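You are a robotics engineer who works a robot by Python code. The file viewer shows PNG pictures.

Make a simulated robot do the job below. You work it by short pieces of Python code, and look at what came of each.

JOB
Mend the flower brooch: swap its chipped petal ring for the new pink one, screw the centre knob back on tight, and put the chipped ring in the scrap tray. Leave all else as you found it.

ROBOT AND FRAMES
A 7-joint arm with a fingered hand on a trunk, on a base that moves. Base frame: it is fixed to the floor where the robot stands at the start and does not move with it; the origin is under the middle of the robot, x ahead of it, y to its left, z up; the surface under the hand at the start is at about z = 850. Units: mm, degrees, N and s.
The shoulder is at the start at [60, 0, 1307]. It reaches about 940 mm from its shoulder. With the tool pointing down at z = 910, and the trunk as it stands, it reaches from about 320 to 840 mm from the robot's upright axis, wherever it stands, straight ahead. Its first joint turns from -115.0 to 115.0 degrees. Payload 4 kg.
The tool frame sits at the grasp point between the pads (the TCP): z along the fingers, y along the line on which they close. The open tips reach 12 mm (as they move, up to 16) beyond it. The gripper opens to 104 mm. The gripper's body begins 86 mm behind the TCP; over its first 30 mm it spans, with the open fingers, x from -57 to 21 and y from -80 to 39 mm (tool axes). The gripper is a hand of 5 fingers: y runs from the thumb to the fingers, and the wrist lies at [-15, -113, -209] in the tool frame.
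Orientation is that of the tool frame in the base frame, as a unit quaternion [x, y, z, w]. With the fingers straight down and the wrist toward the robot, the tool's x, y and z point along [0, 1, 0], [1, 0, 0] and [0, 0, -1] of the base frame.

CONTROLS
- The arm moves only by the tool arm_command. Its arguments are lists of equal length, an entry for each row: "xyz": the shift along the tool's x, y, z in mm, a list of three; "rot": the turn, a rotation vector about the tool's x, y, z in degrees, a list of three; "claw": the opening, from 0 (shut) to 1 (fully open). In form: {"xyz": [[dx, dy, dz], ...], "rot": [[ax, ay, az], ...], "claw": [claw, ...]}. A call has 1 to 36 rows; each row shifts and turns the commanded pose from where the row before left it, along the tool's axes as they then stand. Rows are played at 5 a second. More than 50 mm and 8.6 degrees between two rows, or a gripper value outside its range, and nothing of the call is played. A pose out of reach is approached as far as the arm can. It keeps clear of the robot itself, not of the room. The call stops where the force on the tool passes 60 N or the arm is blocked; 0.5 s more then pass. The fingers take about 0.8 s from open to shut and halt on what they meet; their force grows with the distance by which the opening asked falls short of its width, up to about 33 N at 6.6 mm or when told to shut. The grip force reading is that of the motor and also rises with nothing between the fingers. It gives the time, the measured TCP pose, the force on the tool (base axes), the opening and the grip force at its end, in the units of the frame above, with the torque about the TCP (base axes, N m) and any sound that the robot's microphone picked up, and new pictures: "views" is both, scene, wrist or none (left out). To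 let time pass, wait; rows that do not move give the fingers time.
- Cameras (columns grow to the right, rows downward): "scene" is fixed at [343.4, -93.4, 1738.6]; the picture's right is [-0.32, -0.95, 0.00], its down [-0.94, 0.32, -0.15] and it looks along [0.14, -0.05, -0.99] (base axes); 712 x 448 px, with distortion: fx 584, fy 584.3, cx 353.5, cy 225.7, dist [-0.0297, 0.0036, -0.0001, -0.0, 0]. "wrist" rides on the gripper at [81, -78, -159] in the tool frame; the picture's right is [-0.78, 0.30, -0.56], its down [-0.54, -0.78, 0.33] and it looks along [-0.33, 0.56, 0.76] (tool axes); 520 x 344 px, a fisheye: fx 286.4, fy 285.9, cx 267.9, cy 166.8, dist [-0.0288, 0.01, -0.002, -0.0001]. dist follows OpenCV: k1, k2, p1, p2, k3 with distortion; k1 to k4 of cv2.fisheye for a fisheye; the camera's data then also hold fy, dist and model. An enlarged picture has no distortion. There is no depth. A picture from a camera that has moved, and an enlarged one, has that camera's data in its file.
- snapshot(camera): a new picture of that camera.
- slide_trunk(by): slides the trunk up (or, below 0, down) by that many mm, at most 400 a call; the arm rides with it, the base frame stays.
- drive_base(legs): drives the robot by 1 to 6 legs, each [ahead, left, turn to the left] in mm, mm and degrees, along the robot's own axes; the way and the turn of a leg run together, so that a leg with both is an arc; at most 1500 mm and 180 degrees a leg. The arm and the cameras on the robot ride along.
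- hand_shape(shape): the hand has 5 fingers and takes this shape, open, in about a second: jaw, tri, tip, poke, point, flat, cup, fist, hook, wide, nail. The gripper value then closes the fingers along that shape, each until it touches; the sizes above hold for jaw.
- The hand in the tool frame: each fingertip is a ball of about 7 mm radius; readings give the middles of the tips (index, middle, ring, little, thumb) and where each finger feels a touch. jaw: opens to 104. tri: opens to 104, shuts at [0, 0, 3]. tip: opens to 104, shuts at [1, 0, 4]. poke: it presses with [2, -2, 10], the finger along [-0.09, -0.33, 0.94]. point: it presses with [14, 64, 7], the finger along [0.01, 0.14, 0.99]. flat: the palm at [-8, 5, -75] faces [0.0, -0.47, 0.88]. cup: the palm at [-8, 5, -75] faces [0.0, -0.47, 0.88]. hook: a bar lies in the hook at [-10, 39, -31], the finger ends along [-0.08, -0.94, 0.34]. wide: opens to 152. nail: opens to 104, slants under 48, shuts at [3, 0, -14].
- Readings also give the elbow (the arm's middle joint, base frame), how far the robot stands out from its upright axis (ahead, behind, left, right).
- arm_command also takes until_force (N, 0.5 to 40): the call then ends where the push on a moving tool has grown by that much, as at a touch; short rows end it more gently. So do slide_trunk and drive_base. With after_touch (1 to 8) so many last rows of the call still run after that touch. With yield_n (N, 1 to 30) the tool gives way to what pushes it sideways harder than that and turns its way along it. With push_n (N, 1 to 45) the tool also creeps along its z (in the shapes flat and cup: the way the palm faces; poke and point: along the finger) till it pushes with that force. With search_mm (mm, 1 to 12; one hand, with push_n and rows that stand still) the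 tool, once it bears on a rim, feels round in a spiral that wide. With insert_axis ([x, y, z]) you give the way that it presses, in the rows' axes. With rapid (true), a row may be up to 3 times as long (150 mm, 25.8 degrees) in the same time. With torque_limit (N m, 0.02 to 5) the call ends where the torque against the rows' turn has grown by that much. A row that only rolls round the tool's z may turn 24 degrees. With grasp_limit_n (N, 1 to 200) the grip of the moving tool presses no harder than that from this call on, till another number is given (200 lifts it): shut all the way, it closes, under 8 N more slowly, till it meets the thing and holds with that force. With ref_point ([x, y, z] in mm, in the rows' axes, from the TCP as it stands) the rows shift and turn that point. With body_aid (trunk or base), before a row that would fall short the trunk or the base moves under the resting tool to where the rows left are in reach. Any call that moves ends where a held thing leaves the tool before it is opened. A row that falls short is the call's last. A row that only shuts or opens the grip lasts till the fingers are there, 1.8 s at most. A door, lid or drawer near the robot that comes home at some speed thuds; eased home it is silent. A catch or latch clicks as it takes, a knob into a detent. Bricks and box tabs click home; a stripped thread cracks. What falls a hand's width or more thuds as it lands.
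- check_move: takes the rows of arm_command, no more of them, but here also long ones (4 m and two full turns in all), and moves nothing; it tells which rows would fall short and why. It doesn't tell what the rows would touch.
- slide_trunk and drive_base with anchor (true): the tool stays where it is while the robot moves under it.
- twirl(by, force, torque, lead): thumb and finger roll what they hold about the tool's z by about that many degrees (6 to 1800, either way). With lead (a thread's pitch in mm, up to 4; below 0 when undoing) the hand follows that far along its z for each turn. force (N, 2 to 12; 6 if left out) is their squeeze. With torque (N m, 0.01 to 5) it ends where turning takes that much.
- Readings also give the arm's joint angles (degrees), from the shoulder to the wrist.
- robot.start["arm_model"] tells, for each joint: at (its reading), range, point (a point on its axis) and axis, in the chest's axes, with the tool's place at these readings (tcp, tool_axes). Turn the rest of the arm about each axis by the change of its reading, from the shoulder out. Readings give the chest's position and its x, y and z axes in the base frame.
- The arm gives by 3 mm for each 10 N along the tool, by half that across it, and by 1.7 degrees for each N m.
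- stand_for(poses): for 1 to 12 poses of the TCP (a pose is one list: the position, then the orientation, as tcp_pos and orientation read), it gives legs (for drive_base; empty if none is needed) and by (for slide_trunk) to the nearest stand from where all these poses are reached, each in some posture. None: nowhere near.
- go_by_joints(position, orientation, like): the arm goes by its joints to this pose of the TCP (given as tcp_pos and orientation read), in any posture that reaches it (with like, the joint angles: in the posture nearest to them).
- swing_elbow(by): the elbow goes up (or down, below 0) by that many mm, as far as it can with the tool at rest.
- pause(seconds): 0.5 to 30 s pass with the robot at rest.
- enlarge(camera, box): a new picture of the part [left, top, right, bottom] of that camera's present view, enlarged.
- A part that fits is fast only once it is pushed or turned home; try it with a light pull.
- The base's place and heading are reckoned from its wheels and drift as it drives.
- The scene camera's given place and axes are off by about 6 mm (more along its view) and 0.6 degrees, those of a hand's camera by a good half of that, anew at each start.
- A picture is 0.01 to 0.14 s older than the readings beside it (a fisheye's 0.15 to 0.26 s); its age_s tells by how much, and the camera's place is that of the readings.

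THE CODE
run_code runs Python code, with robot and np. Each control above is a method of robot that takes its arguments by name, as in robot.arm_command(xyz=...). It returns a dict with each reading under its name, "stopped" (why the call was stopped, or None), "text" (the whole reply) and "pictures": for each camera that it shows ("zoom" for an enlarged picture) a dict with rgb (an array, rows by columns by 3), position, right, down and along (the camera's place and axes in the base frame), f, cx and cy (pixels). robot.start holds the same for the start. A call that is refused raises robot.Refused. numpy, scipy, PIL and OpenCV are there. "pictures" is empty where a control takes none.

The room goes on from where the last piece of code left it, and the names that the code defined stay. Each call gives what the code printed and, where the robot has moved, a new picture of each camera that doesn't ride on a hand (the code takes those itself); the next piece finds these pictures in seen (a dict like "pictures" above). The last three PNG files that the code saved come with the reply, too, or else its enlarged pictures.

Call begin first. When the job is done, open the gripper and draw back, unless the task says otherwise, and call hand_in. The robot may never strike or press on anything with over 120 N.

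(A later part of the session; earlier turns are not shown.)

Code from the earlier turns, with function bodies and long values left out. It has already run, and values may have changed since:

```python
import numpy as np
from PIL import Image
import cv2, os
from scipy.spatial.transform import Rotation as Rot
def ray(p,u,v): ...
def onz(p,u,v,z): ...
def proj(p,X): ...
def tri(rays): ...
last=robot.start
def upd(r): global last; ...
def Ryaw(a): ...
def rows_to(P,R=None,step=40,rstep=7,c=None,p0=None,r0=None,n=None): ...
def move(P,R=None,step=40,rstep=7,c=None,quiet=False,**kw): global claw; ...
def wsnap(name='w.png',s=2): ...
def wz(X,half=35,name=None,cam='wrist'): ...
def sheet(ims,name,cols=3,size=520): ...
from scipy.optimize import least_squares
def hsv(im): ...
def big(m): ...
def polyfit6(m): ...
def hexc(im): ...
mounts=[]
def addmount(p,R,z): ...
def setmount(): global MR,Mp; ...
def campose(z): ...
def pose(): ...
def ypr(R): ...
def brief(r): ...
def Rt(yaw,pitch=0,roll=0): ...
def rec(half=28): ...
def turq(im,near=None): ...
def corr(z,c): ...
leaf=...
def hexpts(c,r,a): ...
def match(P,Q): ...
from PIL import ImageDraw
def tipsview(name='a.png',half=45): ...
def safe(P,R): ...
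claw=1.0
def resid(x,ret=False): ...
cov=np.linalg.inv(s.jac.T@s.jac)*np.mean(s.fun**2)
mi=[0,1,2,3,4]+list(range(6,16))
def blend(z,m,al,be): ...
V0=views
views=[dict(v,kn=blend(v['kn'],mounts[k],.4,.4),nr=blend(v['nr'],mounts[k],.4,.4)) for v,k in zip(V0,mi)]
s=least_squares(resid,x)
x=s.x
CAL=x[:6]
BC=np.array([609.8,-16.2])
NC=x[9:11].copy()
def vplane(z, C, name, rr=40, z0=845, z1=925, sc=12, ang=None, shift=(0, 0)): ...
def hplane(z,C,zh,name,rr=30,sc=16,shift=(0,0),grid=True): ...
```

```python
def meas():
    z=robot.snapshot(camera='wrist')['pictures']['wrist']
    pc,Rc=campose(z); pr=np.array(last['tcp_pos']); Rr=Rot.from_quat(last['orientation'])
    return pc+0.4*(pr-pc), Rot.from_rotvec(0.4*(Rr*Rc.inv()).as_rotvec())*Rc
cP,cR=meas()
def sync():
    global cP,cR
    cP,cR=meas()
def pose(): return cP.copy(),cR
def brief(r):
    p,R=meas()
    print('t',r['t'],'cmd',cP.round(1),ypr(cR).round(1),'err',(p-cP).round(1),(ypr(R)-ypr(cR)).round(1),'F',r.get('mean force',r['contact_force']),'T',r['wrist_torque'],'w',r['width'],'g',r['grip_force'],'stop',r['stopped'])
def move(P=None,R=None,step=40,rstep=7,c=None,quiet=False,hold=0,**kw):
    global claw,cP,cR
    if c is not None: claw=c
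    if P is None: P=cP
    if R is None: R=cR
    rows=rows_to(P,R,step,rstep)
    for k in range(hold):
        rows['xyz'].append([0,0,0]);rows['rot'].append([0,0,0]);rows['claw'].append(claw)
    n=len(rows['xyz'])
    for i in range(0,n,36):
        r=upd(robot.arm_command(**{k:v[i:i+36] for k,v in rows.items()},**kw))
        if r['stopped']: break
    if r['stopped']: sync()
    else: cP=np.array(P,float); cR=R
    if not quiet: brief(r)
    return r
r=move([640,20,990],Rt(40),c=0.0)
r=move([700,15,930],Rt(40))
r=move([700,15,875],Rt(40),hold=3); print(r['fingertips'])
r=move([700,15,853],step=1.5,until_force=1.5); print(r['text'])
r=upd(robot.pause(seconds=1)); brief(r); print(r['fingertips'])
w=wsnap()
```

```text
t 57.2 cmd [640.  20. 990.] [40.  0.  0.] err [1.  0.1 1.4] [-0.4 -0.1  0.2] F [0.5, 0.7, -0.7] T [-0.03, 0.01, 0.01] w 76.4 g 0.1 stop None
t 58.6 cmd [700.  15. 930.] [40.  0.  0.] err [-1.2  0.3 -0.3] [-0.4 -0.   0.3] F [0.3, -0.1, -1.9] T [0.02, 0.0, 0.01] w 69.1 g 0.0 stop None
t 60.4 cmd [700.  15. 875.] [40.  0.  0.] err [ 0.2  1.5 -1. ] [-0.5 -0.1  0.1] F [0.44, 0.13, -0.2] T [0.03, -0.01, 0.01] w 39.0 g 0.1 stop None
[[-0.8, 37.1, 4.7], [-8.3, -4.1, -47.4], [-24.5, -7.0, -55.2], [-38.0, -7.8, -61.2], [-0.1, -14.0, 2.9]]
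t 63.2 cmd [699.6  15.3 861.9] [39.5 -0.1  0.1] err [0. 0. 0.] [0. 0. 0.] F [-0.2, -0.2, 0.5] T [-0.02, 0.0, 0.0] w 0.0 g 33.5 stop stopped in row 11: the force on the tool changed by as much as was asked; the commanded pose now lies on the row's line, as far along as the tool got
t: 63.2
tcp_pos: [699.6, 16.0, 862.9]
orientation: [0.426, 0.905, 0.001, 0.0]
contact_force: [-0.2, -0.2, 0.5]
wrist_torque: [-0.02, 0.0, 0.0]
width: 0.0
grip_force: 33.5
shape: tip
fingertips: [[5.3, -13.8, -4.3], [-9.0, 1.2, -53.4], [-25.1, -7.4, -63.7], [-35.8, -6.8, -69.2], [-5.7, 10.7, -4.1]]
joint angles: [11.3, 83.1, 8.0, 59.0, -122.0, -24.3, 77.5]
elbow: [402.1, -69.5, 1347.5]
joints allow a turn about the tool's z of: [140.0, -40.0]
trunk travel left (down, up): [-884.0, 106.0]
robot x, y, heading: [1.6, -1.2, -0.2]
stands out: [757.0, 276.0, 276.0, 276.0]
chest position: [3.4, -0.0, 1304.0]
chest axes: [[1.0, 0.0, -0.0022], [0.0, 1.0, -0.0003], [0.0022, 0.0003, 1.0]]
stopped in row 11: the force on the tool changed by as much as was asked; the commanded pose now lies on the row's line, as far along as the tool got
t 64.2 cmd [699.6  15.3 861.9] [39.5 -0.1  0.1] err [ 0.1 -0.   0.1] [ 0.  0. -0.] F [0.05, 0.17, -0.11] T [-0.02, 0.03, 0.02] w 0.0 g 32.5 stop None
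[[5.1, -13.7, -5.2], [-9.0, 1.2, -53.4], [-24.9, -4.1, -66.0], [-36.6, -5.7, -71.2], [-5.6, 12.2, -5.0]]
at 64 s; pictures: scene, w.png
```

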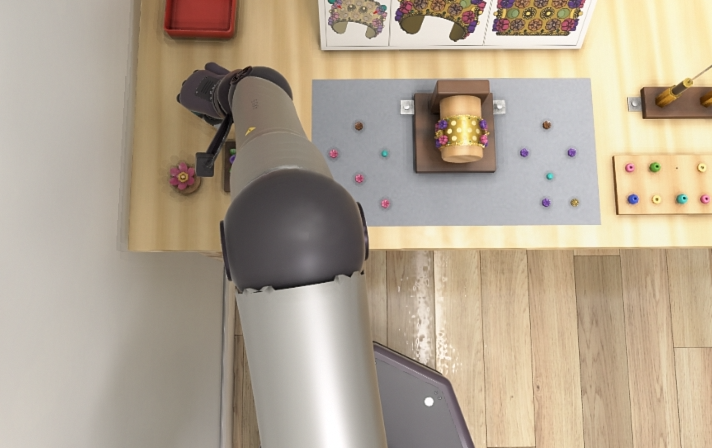

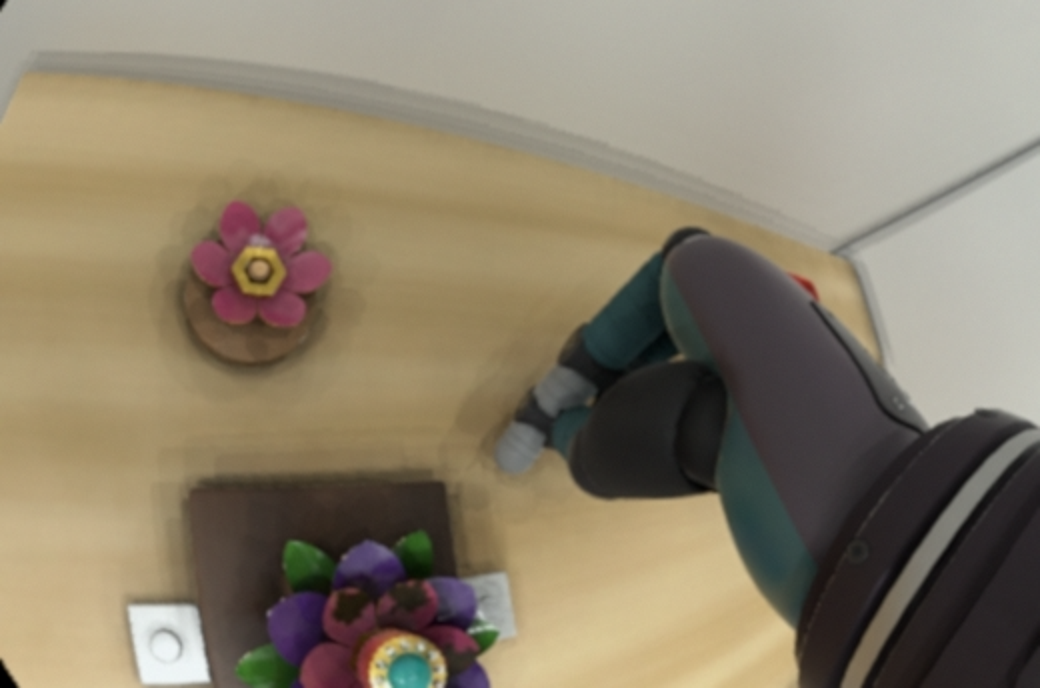

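```python
r=move([700,15,930],Rt(40))
r=upd(robot.hand_shape(shape='tip')); print(r['width'],r['fingertips']); claw=1.0
def grip(c,n=4,quiet=False,**kw):
    global claw
    claw=c
    r=upd(robot.arm_command(xyz=[[0,0,0]]*n,rot=[[0,0,0]]*n,claw=[c]*n,**kw))
    if not quiet: print('t',r['t'],'c',round(c*104,1),'w',r['width'],'g',r['grip_force'],'I',r['fingertips'][0],'T',r['fingertips'][4],'F',r.get('mean force'),[ (k,r[k]) for k in r if 'touch' in k or 'sound' in k or 'feel' in k],r['stopped'])
    return r
for c in (1.0,0.6,0.5,0.4,0.3,0.2,0.15):
    r=grip(c)
print(r['text'])
z=tipsview()
```

```text
t 65.2 cmd [700.  15. 930.] [40.  0.  0.] err [ 1.4  1.3 -0.6] [-0.  -0.1  0.2] F [-0.3, -0.8, -0.2] T [0.01, -0.02, 0.02] w 0.0 g 32.3 stop None
98.5 [[-0.2, 52.4, 3.8], [-8.8, -4.1, -47.8], [-24.2, -6.5, -58.6], [-35.5, -7.2, -61.2], [-0.8, -57.6, 2.6]]
t 67.1 c 104.0 w 96.4 g 0.0 I [0.4, 55.8, 3.1] T [0.2, -58.8, 2.0] F [0.17, 0.04, -0.21] [] None
t 68.8 c 62.4 w 60.9 g 0.1 I [0.3, 38.3, 3.7] T [-0.6, -38.1, 2.7] F [0.0, -0.06, 0.05] [] None
t 70.1 c 52.0 w 51.0 g 0.1 I [0.0, 33.2, 3.7] T [-0.1, -34.1, 2.7] F [0.08, 0.04, 0.08] [] None
t 71.2 c 41.6 w 41.1 g 0.0 I [0.1, 28.2, 4.3] T [0.4, -29.4, 3.2] F [-0.06, 0.22, 0.15] [] None
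t 72.4 c 31.2 w 30.0 g 0.1 I [0.4, 22.2, 3.9] T [0.1, -23.3, 2.9] F [-0.03, -0.08, -0.08] [] None
t 73.8 c 20.8 w 19.5 g 0.0 I [0.1, 16.5, 4.0] T [0.3, -18.7, 3.5] F [0.14, 0.11, 0.1] [] None
t 74.8 c 15.6 w 13.9 g 0.1 I [1.2, 13.6, 4.7] T [-0.1, -15.7, 3.1] F [0.06, -0.15, 0.09] [] None
t: 74.8
tcp_pos: [699.9, 16.3, 930.9]
orientation: [0.423, 0.906, 0.001, -0.002]
contact_force: [0.2, 0.1, 0.3]
mean force: [0.06, -0.15, 0.09]
wrist_torque: [0.02, -0.01, -0.02]
width: 13.9
grip_force: 0.1
shape: tip
fingertips: [[1.2, 13.6, 4.7], [-8.8, -2.8, -46.9], [-24.5, -6.6, -55.2], [-35.2, -8.3, -61.5], [-0.1, -15.7, 3.1]]
joint angles: [9.5, 73.3, 4.4, 65.7, -121.7, -27.5, 81.0]
elbow: [390.7, -55.1, 1405.0]
joints allow a turn about the tool's z of: [150.0, -60.0]
trunk travel left (down, up): [-884.0, 106.0]
robot x, y, heading: [1.6, -1.2, -0.2]
stands out: [758.0, 276.0, 276.0, 276.0]
chest position: [3.4, 0.1, 1304.0]
chest axes: [[1.0, 0.0, -0.0023], [0.0, 1.0, -0.0004], [0.0023, 0.0004, 1.0]]
at 75 s; pictures: scene, a.png
```

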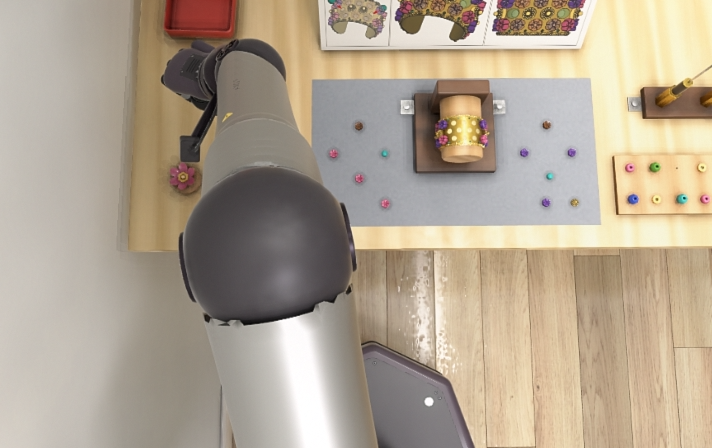

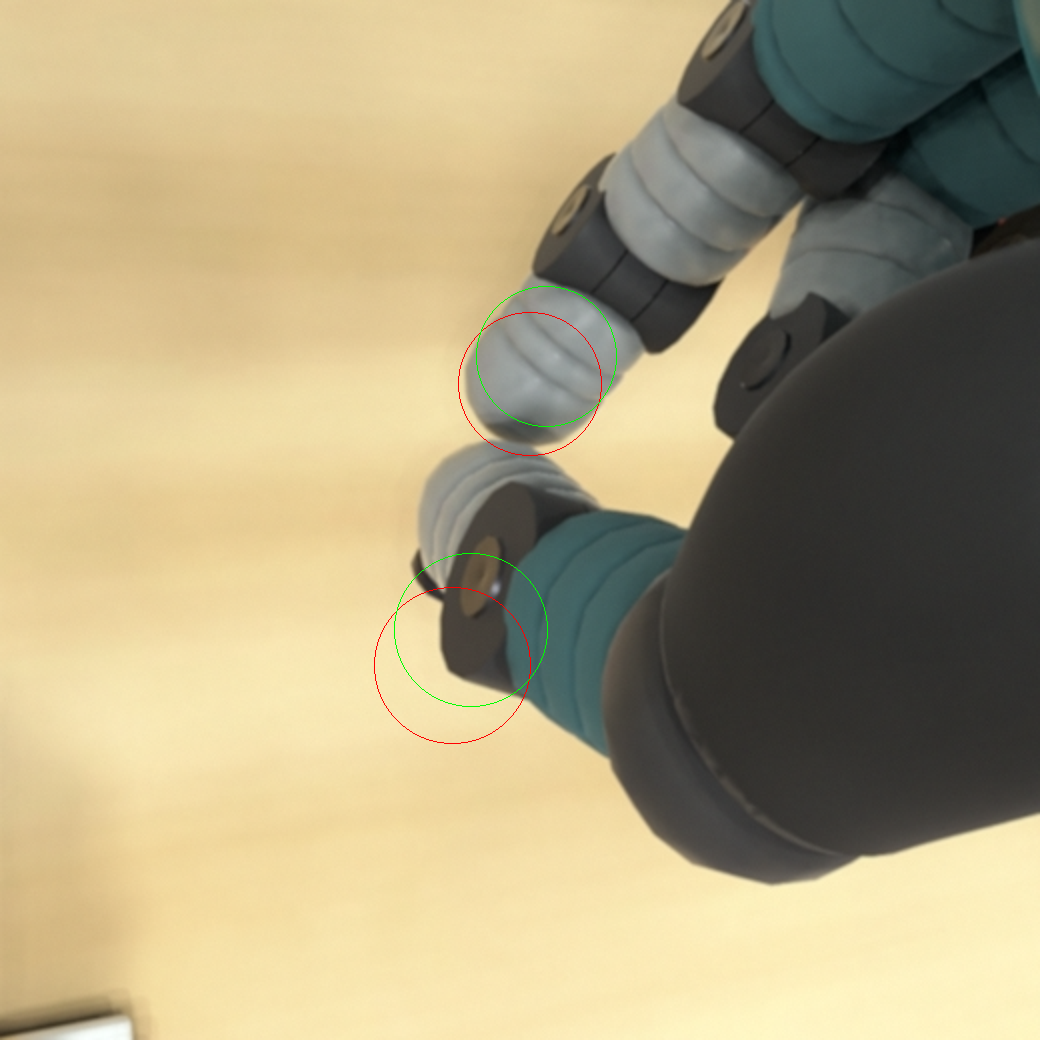

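```python
r=upd(robot.pause(seconds=1.5)); print(r['width'],r['fingertips'])
z=tipsview('a.png')
r=grip(0.25); r=upd(robot.pause(seconds=1.5)); print(r['width'],r['fingertips'])
z=tipsview('b.png')
r=grip(0.45); r=upd(robot.pause(seconds=1.5)); print(r['width'],r['fingertips'])
z=tipsview('c.png',55)
```

```text
14.6 [[1.2, 13.6, 4.7], [-8.8, -2.8, -46.9], [-24.5, -6.6, -55.2], [-35.2, -8.3, -61.5], [0.4, -15.8, 2.7]]
t 77.5 c 26.0 w 25.5 g 0.1 I [0.6, 20.4, 3.6] T [0.3, -21.7, 3.3] F [-0.27, 0.07, 0.19] [] None
25.5 [[0.6, 20.4, 3.6], [-8.8, -2.8, -46.9], [-24.5, -6.6, -55.2], [-35.2, -8.3, -61.5], [0.3, -21.7, 3.3]]
t 80.4 c 46.8 w 46.4 g 0.1 I [0.4, 30.4, 3.6] T [-0.3, -31.9, 2.6] F [-0.08, 0.09, 0.04] [] None
46.4 [[0.4, 30.4, 3.6], [-8.8, -2.8, -46.9], [-24.5, -6.6, -55.2], [-35.2, -8.3, -61.5], [-0.3, -31.9, 2.6]]
at 82 s; pictures: scene, a.png, b.png, c.png
```

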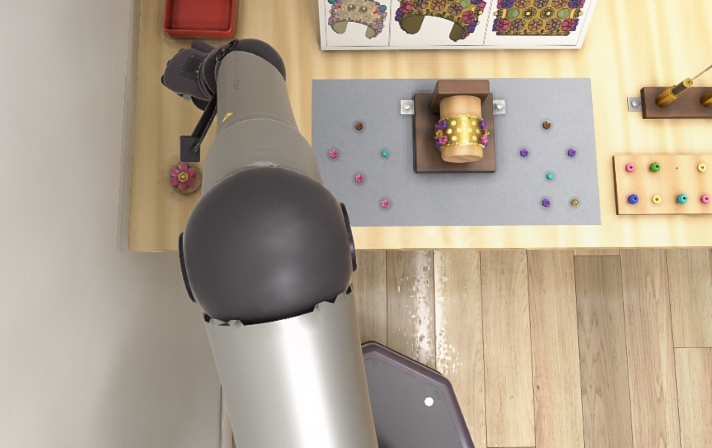

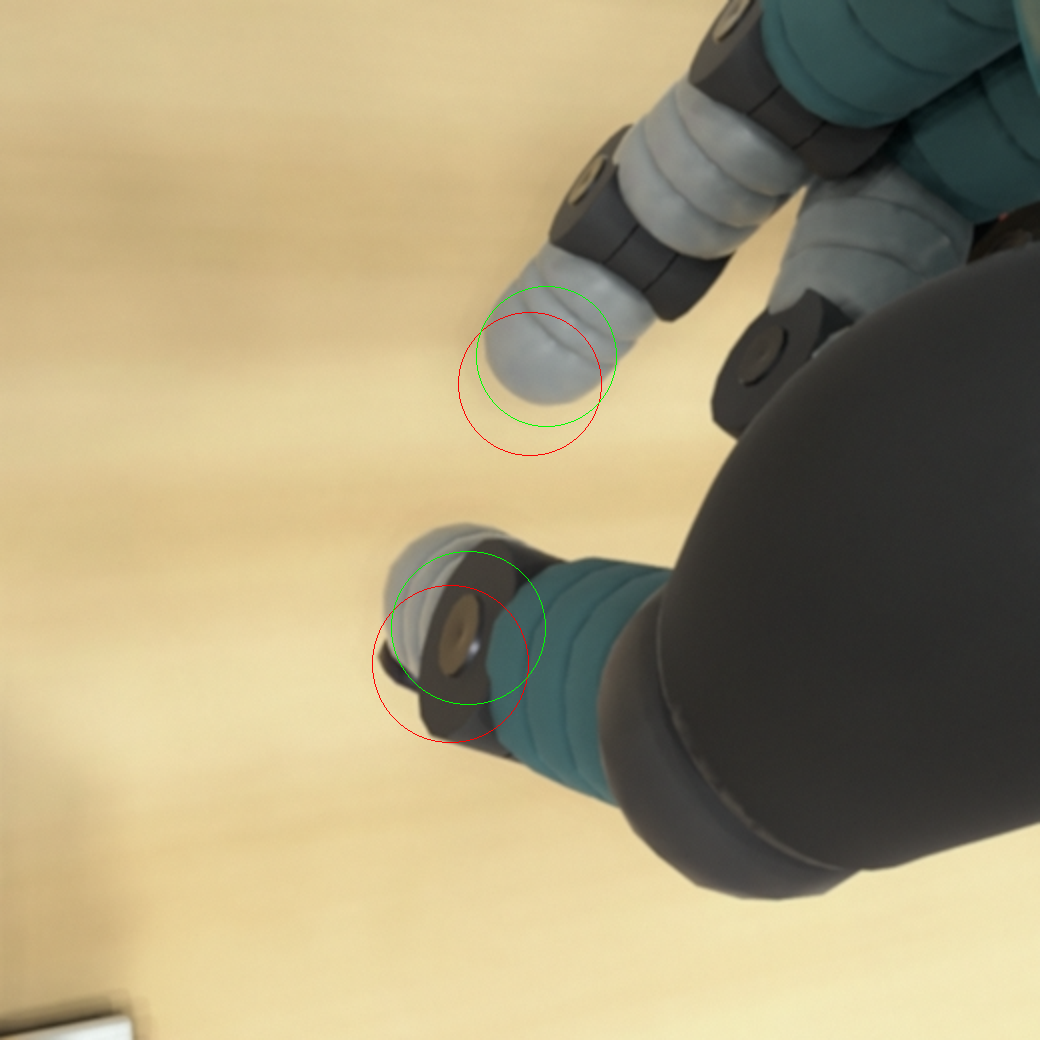

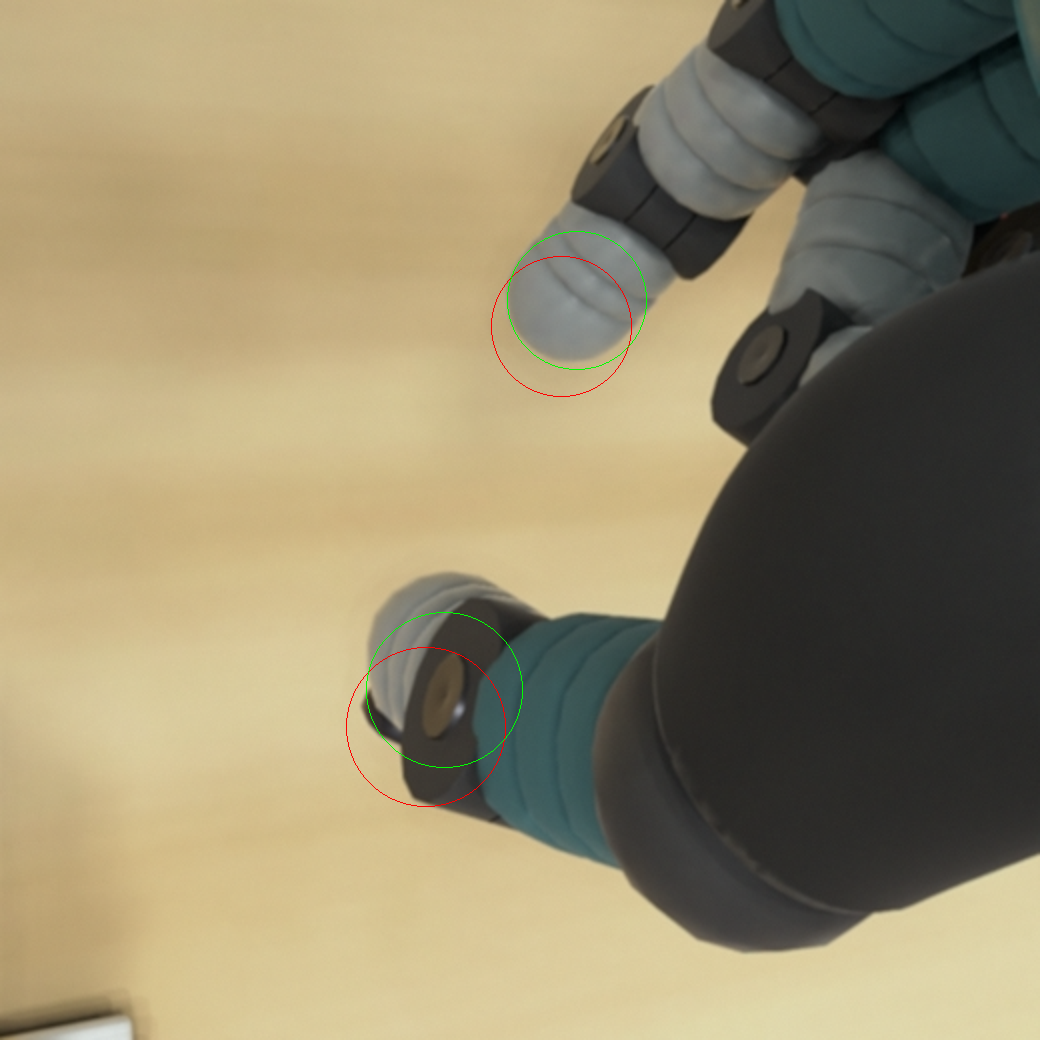

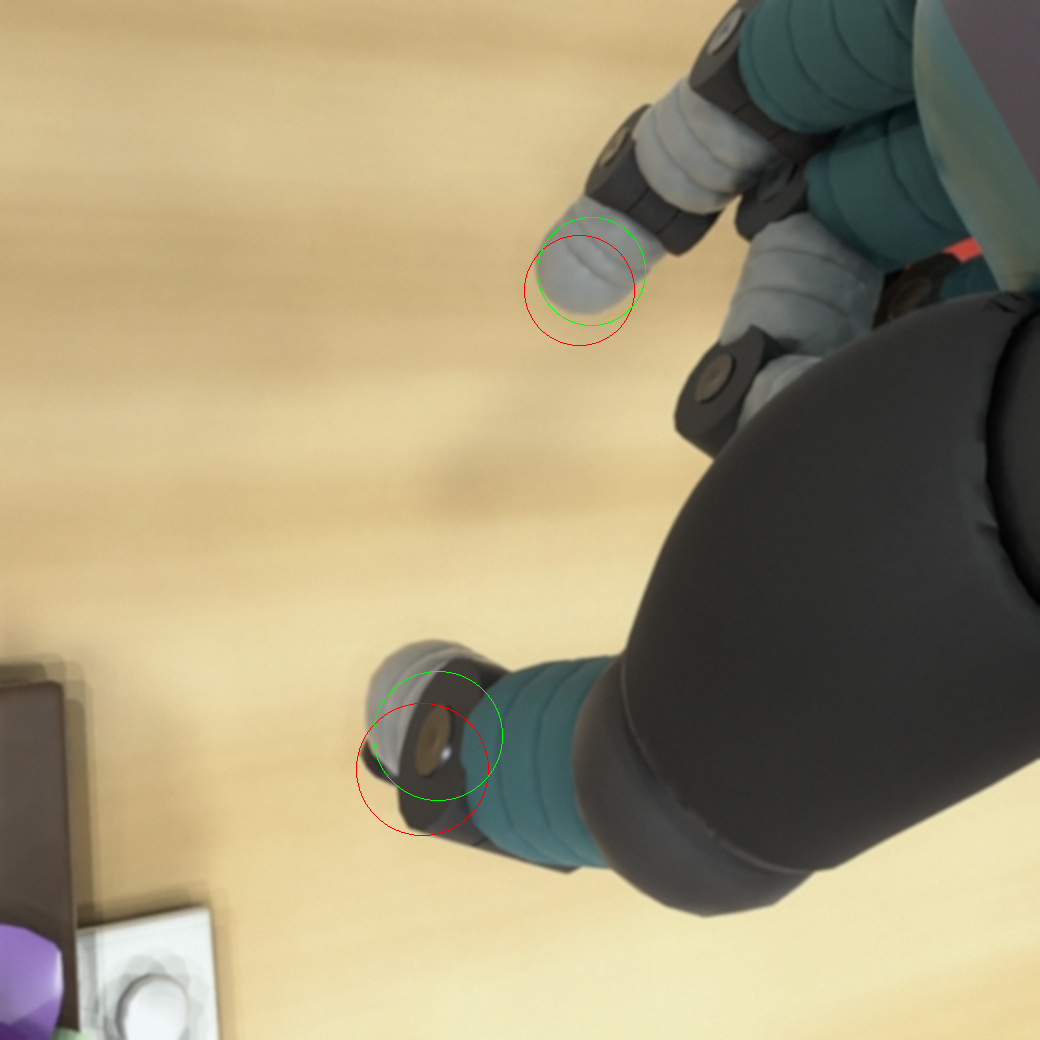

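```python
def gripto(w,per=3.0,hold=2,quiet=False,**kw):
    global claw
    c=w/104.; n=int(max(1,np.ceil(abs(c-claw)*104/per)))
    cs=[float(claw+(c-claw)*(i+1)/n) for i in range(n)]+[c]*hold
    claw=c
    for i in range(0,len(cs),36):
        k=cs[i:i+36]
        r=upd(robot.arm_command(xyz=[[0,0,0]]*len(k),rot=[[0,0,0]]*len(k),claw=k,**kw))
    if not quiet: show(r)
    return r
def show(r):
    known={'stopped','text','t','tcp_pos','orientation','contact_force','mean force','wrist_torque','width','grip_force','shape','fingertips','joint angles','elbow','trunk travel left (down, up)','robot x, y, heading','stands out','chest position','chest axes','pictures',"joints allow a turn about the tool's z of"}
    print('t',r['t'],'c',round(claw*104,1),'w',r['width'],'g',r['grip_force'],'I',r['fingertips'][0],'T',r['fingertips'][4],'F',r.get('mean force',r['contact_force']),'T',r['wrist_torque'],{k:r[k] for k in r if k not in known},r['stopped'])
gripto(26)
r=move([700,15,868],Rt(40),hold=3)
for zt in np.arange(864,853,-1.0):
    r=move([700,15,zt],hold=4); show(r)
    if r['mean force'][2]>2.0: break
```

```text
t 84.5 c 26.0 w 24.8 g 0.1 I [-1.2, 20.7, 4.9] T [-0.5, -20.6, 2.8] F [0.12, 0.16, -0.15] T [0.02, -0.04, 0.03] {} None
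t 85.5 cmd [700.  15. 868.] [40.  0.  0.] err [ 0.   1.4 -1.2] [0.1 0.  0.3] F [0.34, 0.32, -0.32] T [-0.03, 0.03, -0.06] w 24.5 g 0.1 stop None
t 86.6 cmd [700.  15. 864.] [40.  0.  0.] err [-0.6  0.4 -0.6] [ 0.  -0.   0.2] F [-0.04, -0.01, -0.15] T [0.0, 0.02, 0.0] w 24.5 g 0.1 stop None
t 86.6 c 26.0 w 24.5 g 0.1 I [-1.2, 20.7, 4.9] T [-0.5, -20.6, 2.8] F [-0.04, -0.01, -0.15] T [0.0, 0.02, 0.0] {} None
t 87.7 cmd [700.  15. 863.] [40.  0.  0.] err [-1.4  1.2 -1.4] [ 0.1 -0.1  0.2] F [0.08, -0.23, -0.01] T [-0.01, -0.01, 0.01] w 24.5 g 0.1 stop None
t 87.7 c 26.0 w 24.5 g 0.1 I [-1.2, 20.7, 4.9] T [-0.5, -20.6, 2.8] F [0.08, -0.23, -0.01] T [-0.01, -0.01, 0.01] {} None
t 88.8 cmd [700.  15. 862.] [40.  0.  0.] err [-1.6  0.7 -0.9] [ 0.1 -0.1  0.2] F [-0.03, 0.17, 0.57] T [0.0, 0.01, 0.01] w 26.0 g 0.0 stop None
t 88.8 c 26.0 w 26.0 g 0.0 I [-1.2, 20.7, 4.9] T [-0.2, -20.7, 2.4] F [-0.03, 0.17, 0.57] T [0.0, 0.01, 0.01] {'touch': [None, None, None, None, [4.8, -24.1, 11.3]]} None
t 89.9 cmd [700.  15. 861.] [40.  0.  0.] err [-1.4  1.   0.1] [ 0.1 -0.   0.2] F [0.12, -0.55, 2.1] T [-0.01, 0.07, 0.0] w 25.8 g 0.0 stop None
t 89.9 c 26.0 w 25.8 g 0.0 I [-1.2, 20.7, 4.9] T [-0.2, -20.7, 2.4] F [0.12, -0.55, 2.1] T [-0.01, 0.07, 0.0] {'touch': [[2.8, 21.1, 12.2], None, None, None, [4.4, -24.3, 12.6]]} None
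at 90 s; pictures: scene
```

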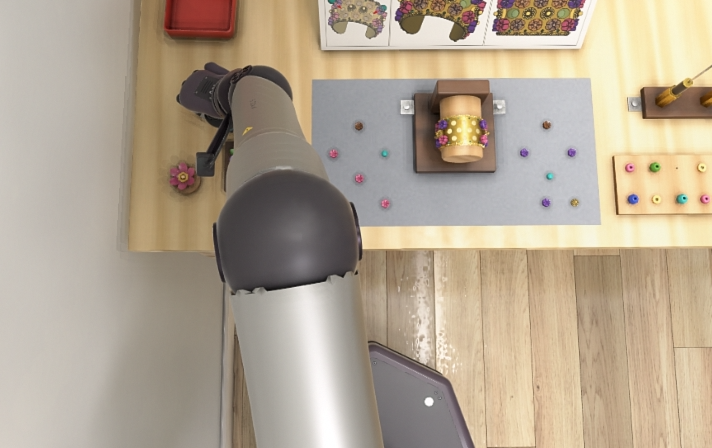

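```python
cP=cP+np.array([-1.1,0.9,-0.9])
errs=[]
def fm(P=None,R=None,**kw):
    # free-air move that also refines my belief of the commanded pose
    global cP,cR
    kw.setdefault('hold',2)
    r=move(P,R,**kw)
    if not r['stopped']:
        p,Rm=meas(); cP=cP+0.25*(p-cP); cR=Rot.from_rotvec(0.25*(Rm*cR.inv()).as_rotvec())*cR
    return r
fm([699,16,950]); gripto(30)
YK=70.4
fm([640,-5,960],Rt(YK)); r=fm([BC[0],BC[1],945],Rt(YK)); print(r['joint angles'],r['elbow'])
for zt in (940,935,930): fm([BC[0],BC[1],zt],Rt(YK))
def bz(X,half=28,name=None):
    # zoom whose camera data come from my filtered pose
    z=wz(X,half); q=dict(z); q['position']=cP+cR.apply(Mp); q['right'],q['down'],q['along']=(cR*MR).as_matrix().T
    if name: Image.fromarray(z['rgb']).resize((1040,1040),Image.BICUBIC).save(name)
    return q
upd(robot.pause(seconds=0.5))
z=bz([BC[0],BC[1],914],35,'a.png'); c,m=turq(z['rgb'],np.array([260,260])); print(c,onz(corr(z,CAL),*c,914.4))
print(last['joint angles'],last["joints allow a turn about the tool's z of"] if "joints allow a turn about the tool's z of" in last else '')
```

```text
t 91.0 cmd [699.  16. 950.] [40.  0.  0.] err [ 1.2 -0.7  0.8] [-0.1 -0.1  0.1] F [-0.39, 0.12, 0.2] T [0.01, -0.01, 0.0] w 25.8 g 0.1 stop None
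t 92.0 c 30.0 w 29.5 g 0.1 I [-0.2, 22.3, 4.1] T [0.2, -22.4, 3.1] F [0.28, 0.14, 0.0] T [-0.01, -0.02, 0.02] {} None
t 93.5 cmd [640.  -5. 960.] [70.4  0.   0. ] err [0.4 0.2 0.9] [ 0.2  0.  -0.3] F [-0.9, -0.01, 0.17] T [0.0, -0.01, 0.0] w 29.5 g 0.0 stop None
t 94.4 cmd [609.8 -16.2 945. ] [70.4  0.   0. ] err [ 1.2 -1.1  1.1] [ 0.2  0.1 -0.2] F [-0.74, 0.48, -0.07] T [-0.03, -0.01, -0.04] w 29.5 g 0.0 stop None
[17.7, 68.5, 6.4, 73.9, -133.5, -45.1, 58.0] [371.1, -98.7, 1431.8]
t 95.0 cmd [609.8 -16.2 940. ] [70.4  0.   0. ] err [ 1.8 -0.5 -0.1] [ 0.2  0.1 -0.2] F [0.3, -0.09, 0.04] T [0.02, 0.0, 0.01] w 29.5 g 0.0 stop None
t 95.7 cmd [609.8 -16.2 935. ] [70.4  0.   0. ] err [ 0.2 -0.6  0.7] [0.2 0.1 0.4] F [0.38, 0.12, 0.29] T [-0.02, -0.01, 0.01] w 29.5 g 0.0 stop None
t 96.4 cmd [609.8 -16.2 930. ] [70.4  0.   0. ] err [ 1.3 -0.9  0.8] [0.2 0.2 0.3] F [-0.05, 0.19, -0.05] T [-0.02, -0.03, 0.0] w 29.5 g 0.2 stop None
[278.58141382 237.85941223] [608.42821268 -16.08258858 914.4       ]
[18.4, 70.8, 7.5, 72.4, -135.0, -44.5, 58.5]
at 97 s; pictures: scene, a.png
```

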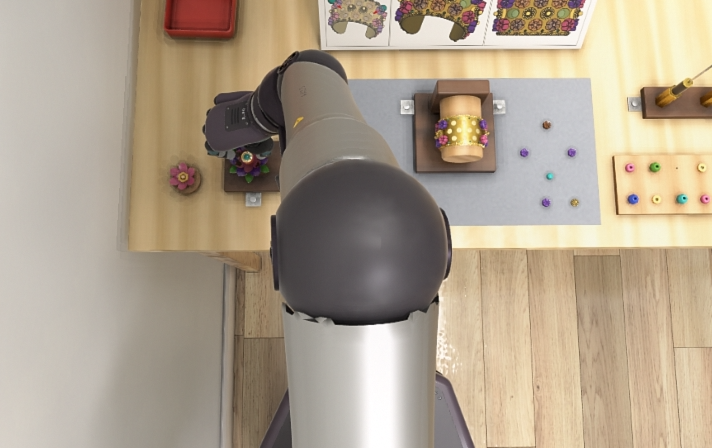

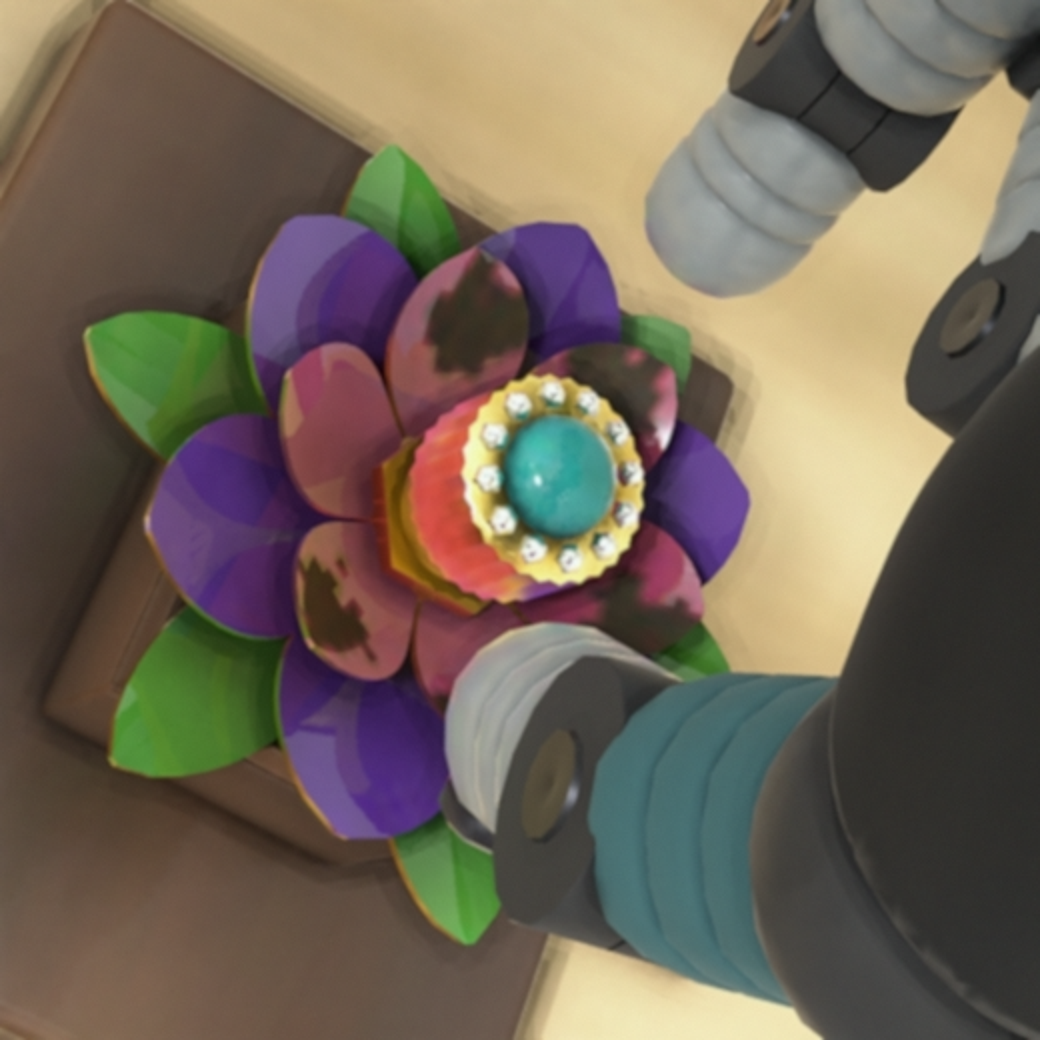

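```python
def knob_rel(zk=914.4,name=None):
    upd(robot.pause(seconds=0.5))
    z=bz([cP[0],cP[1],zk],30,name); c,m=turq(z['rgb'],np.array([270,240]))
    X=onz(corr(z,CAL),*c,zk); return X
for it in range(4):
    X=knob_rel(); d=X[:2]-BC; print('seen-at minus true',d.round(2))
    cP[:2]-=d*0.8
    r=move([BC[0],BC[1],928-2*it],Rt(YK),hold=2)
X=knob_rel(name='a.png'); print(X)
```

```text
seen-at minus true [-1.18 -0.01]
t 98.4 cmd [609.8 -16.2 928. ] [70.4  0.   0. ] err [-1.7  0.2  0.3] [0.2 0.1 0.4] F [0.07, -0.28, 0.23] T [0.0, 0.0, 0.0] w 29.5 g 0.1 stop None
seen-at minus true [ 0.56 -0.26]
t 99.5 cmd [609.8 -16.2 926. ] [70.4  0.   0. ] err [-1.1  0.2  0.7] [0.2 0.1 0.4] F [-0.15, 0.1, -0.13] T [0.02, 0.01, -0.02] w 29.5 g 0.1 stop None
seen-at minus true [-0.79 -0.39]
t 100.7 cmd [609.8 -16.2 924. ] [70.4  0.   0. ] err [-2.   0.3  0.6] [0.3 0.1 0.4] F [0.5, -0.11, 0.05] T [0.01, -0.06, -0.01] w 29.5 g 0.0 stop None
seen-at minus true [ 0.04 -0.37]
t 101.9 cmd [609.8 -16.2 922. ] [70.4  0.   0. ] err [-1.4 -0.6  0.1] [0.2 0.1 0.4] F [0.1, 0.5, 0.33] T [0.02, -0.01, -0.02] w 29.5 g 0.0 stop None
[610.56485742 -15.72154374 914.4       ]
at 102 s; pictures: scene, a.png
```

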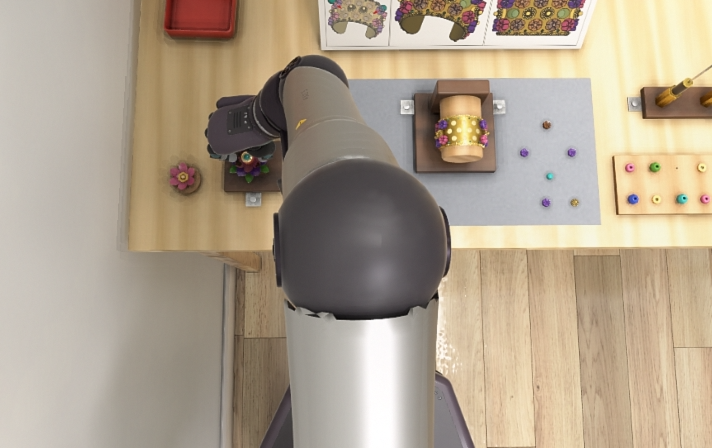

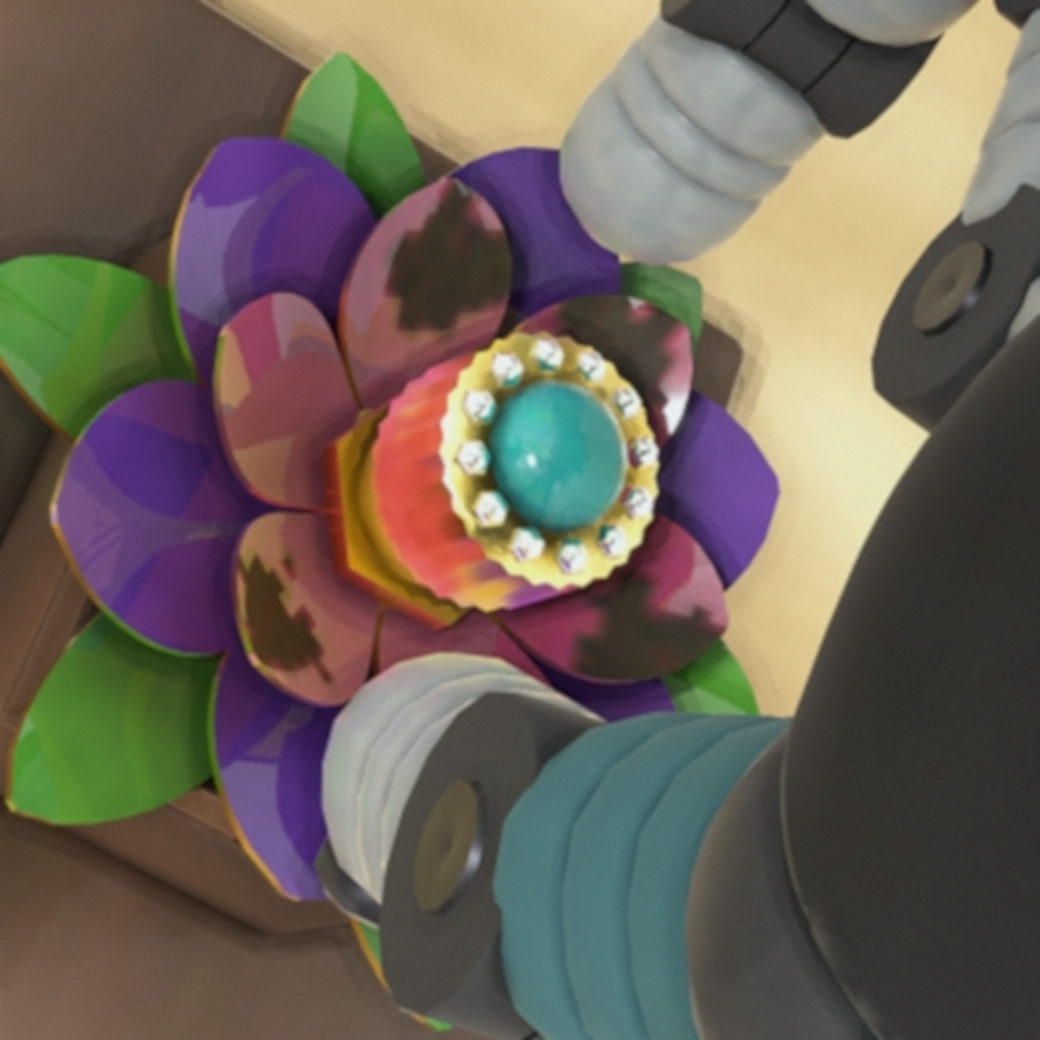

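```python
cP=cP+np.array([-0.9,0,0.4])
gripto(26)
for zt in (919,917,915.5,914.3):
    r=move([BC[0],BC[1],zt],hold=3); show(r)
    if 'touch' in r: break
print(knob_rel(name='a.png'))
```

```text
t 103.4 c 26.0 w 26.5 g 0.0 I [0.5, 19.9, 3.8] T [0.2, -20.8, 3.3] F [0.18, 0.21, -0.19] T [-0.02, -0.01, -0.03] {} None
t 104.3 cmd [609.8 -16.2 919. ] [70.4  0.   0. ] err [-1.  -1.2 -0.1] [0.2 0.2 0.3] F [0.02, -0.35, -0.04] T [0.01, 0.02, 0.0] w 26.8 g 0.1 stop None
t 104.3 c 26.0 w 26.8 g 0.1 I [0.5, 19.9, 3.8] T [0.2, -20.8, 3.3] F [0.02, -0.35, -0.04] T [0.01, 0.02, 0.0] {} None
t 105.2 cmd [609.8 -16.2 917. ] [70.4  0.   0. ] err [-1.7 -0.1  0.2] [0.2 0.2 0.4] F [0.01, 0.01, -0.07] T [0.0, -0.02, 0.0] w 26.8 g 0.2 stop None
t 105.2 c 26.0 w 26.8 g 0.2 I [0.5, 19.9, 3.8] T [0.2, -20.8, 3.3] F [0.01, 0.01, -0.07] T [0.0, -0.02, 0.0] {} None
t 106.1 cmd [609.8 -16.2 915.5] [70.4  0.   0. ] err [-1.5 -0.2 -0. ] [0.3 0.1 0.3] F [-0.06, 0.25, -0.04] T [-0.02, -0.02, 0.01] w 26.8 g 0.1 stop None
t 106.1 c 26.0 w 26.8 g 0.1 I [0.5, 19.9, 3.8] T [0.2, -20.8, 3.3] F [-0.06, 0.25, -0.04] T [-0.02, -0.02, 0.01] {} None
t 107.0 cmd [609.8 -16.2 914.3] [70.4  0.   0. ] err [ 0.6 -0.1  0.6] [0.2 0.2 0.3] F [0.17, -0.04, 0.21] T [0.05, 0.01, 0.01] w 26.8 g 0.1 stop None
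t 107.0 c 26.0 w 26.8 g 0.1 I [0.5, 19.9, 3.8] T [0.2, -20.8, 3.3] F [0.17, -0.04, 0.21] T [0.05, 0.01, 0.01] {} None
[608.49421864 -16.15631942 914.4       ]
at 108 s; pictures: scene, a.png
```

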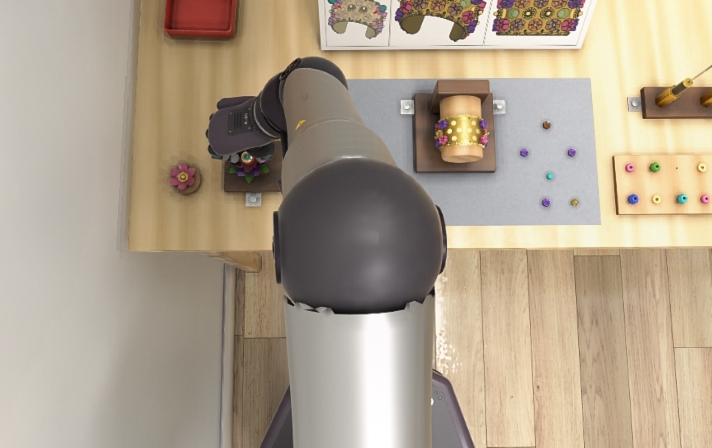

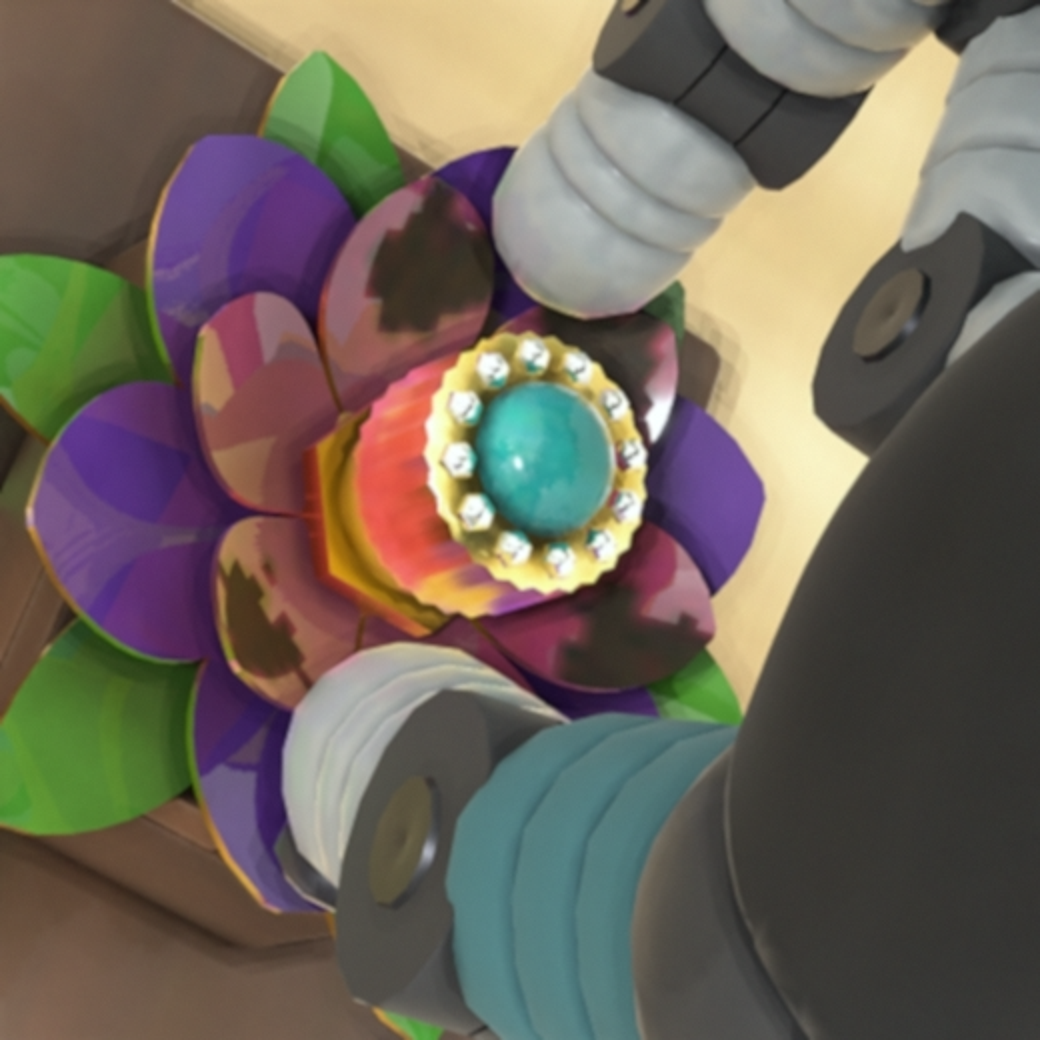

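```python
cP=cP+np.array([0.4,0,0.2])
r=move([BC[0],BC[1],914.0],hold=3); print(knob_rel())
r=gripto(13,per=2,hold=4,grasp_limit_n=5); brief(r)
print(knob_rel(name='a.png'))
```

```text
t 108.4 cmd [609.8 -16.2 914. ] [70.4  0.   0. ] err [-1.5 -0.9 -0.1] [0.3 0.2 0.3] F [-0.45, -0.05, -0.48] T [-0.02, -0.03, -0.02] w 26.8 g 0.0 stop None
[610.01564599 -15.8429647  914.4       ]
t 111.3 c 13.0 w 20.1 g 5.2 I [1.3, 16.6, 4.3] T [-0.2, -15.4, 1.8] F [0.66, 0.39, 0.11] T [0.02, 0.01, 0.03] {'touch': [[1.0, 16.4, 12.0], None, None, None, [3.5, -15.0, 9.4]]} None
t 111.3 cmd [609.8 -16.2 914. ] [70.4  0.   0. ] err [-1.3 -0.8  0. ] [0.2 0.2 0.3] F [0.66, 0.39, 0.11] T [0.02, 0.01, 0.03] w 20.1 g 5.2 stop None
[609.45571846 -16.65377194 914.4       ]
at 112 s; pictures: scene, a.png
```

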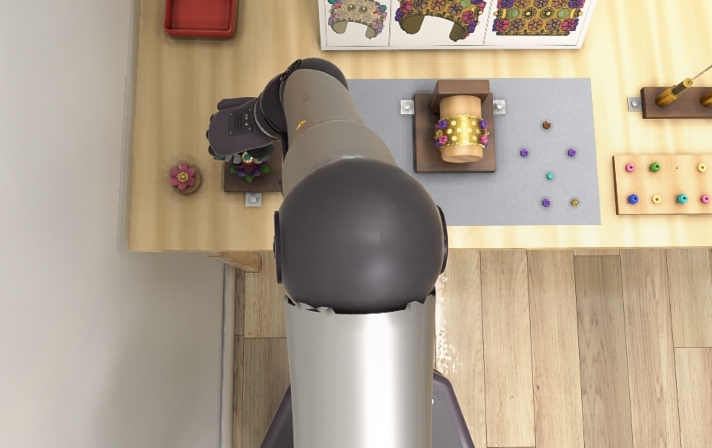

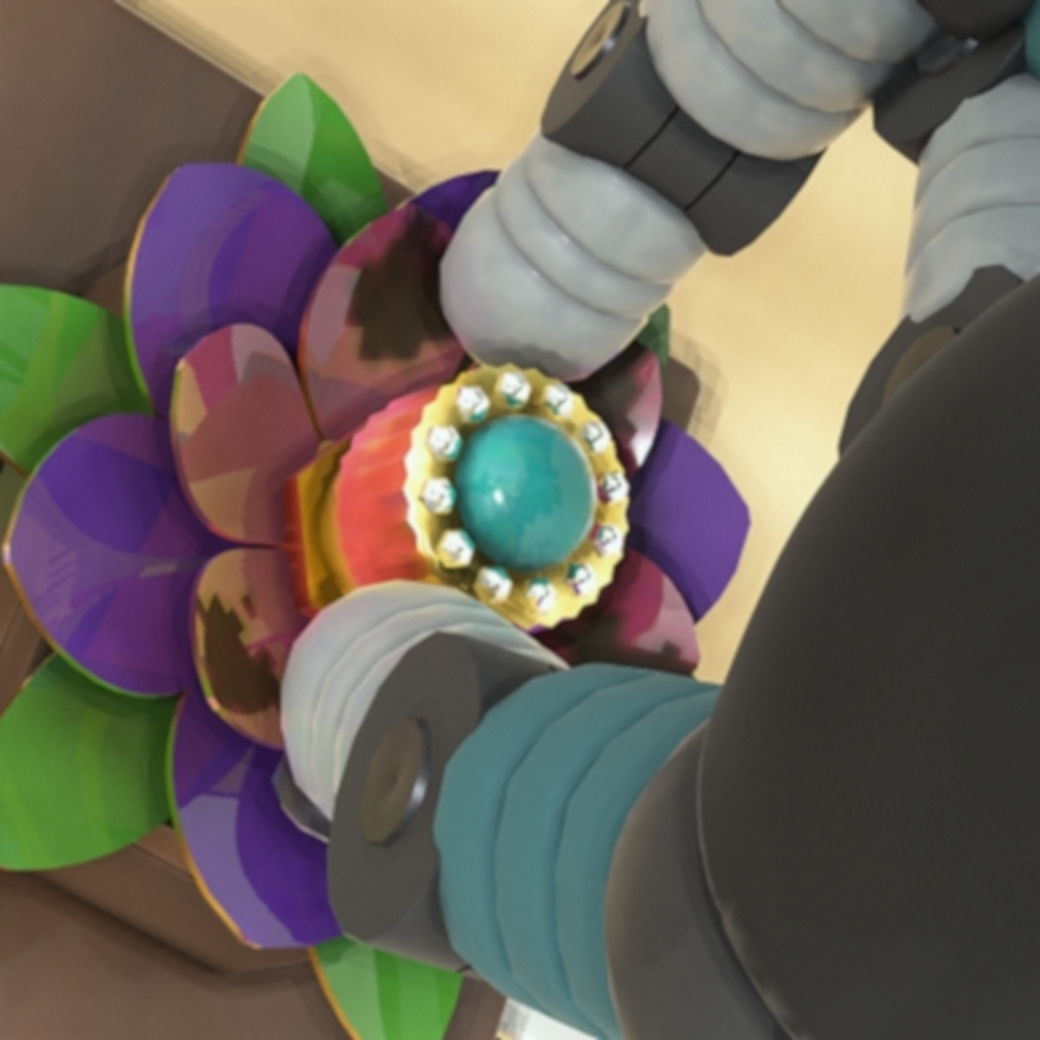

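```python
zK0=bz([BC[0],BC[1],912],30)
r=upd(robot.twirl(by=-180,lead=-1.0,force=6)); print(r['text'])
p,R=meas(); print(p,ypr(R))
upd(robot.pause(seconds=0.6))
z=bz([BC[0],BC[1],912],30,'a.png')
```

```text
t: 144.3
tcp_pos: [609.7, -19.7, 925.2]
orientation: [-0.491, 0.871, 0.007, 0.005]
contact_force: [-0.6, -0.2, 1.4]
mean force: [-1.03, 0.06, 1.36]
wrist_torque: [0.04, 0.0, 0.03]
width: 0.0
grip_force: 5.7
shape: tip
fingertips: [[2.1, 3.2, 3.8], [-8.8, -3.2, -57.1], [-25.2, -4.0, -64.5], [-37.3, -6.3, -70.0], [-0.4, -6.4, 3.2]]
joint angles: [-1.5, 91.3, -28.9, 30.2, -136.1, -98.3, 14.5]
elbow: [411.1, 8.6, 1298.6]
trunk travel left (down, up): [-886.0, 104.0]
robot x, y, heading: [1.6, -1.2, -0.2]
stands out: [776.0, 276.0, 276.0, 276.0]
chest position: [2.6, -0.6, 1306.3]
chest axes: [[1.0, 0.0, -0.0022], [0.0, 1.0, -0.0005], [0.0022, 0.0005, 1.0]]
fingers rolled: -166.0
strokes: 4
stopped: the grip shut on nothing
[609.49248814 -18.68055841 925.38652262] [148.8545039   -0.37287702  -0.90543674]
at 145 s; pictures: scene, a.png
```

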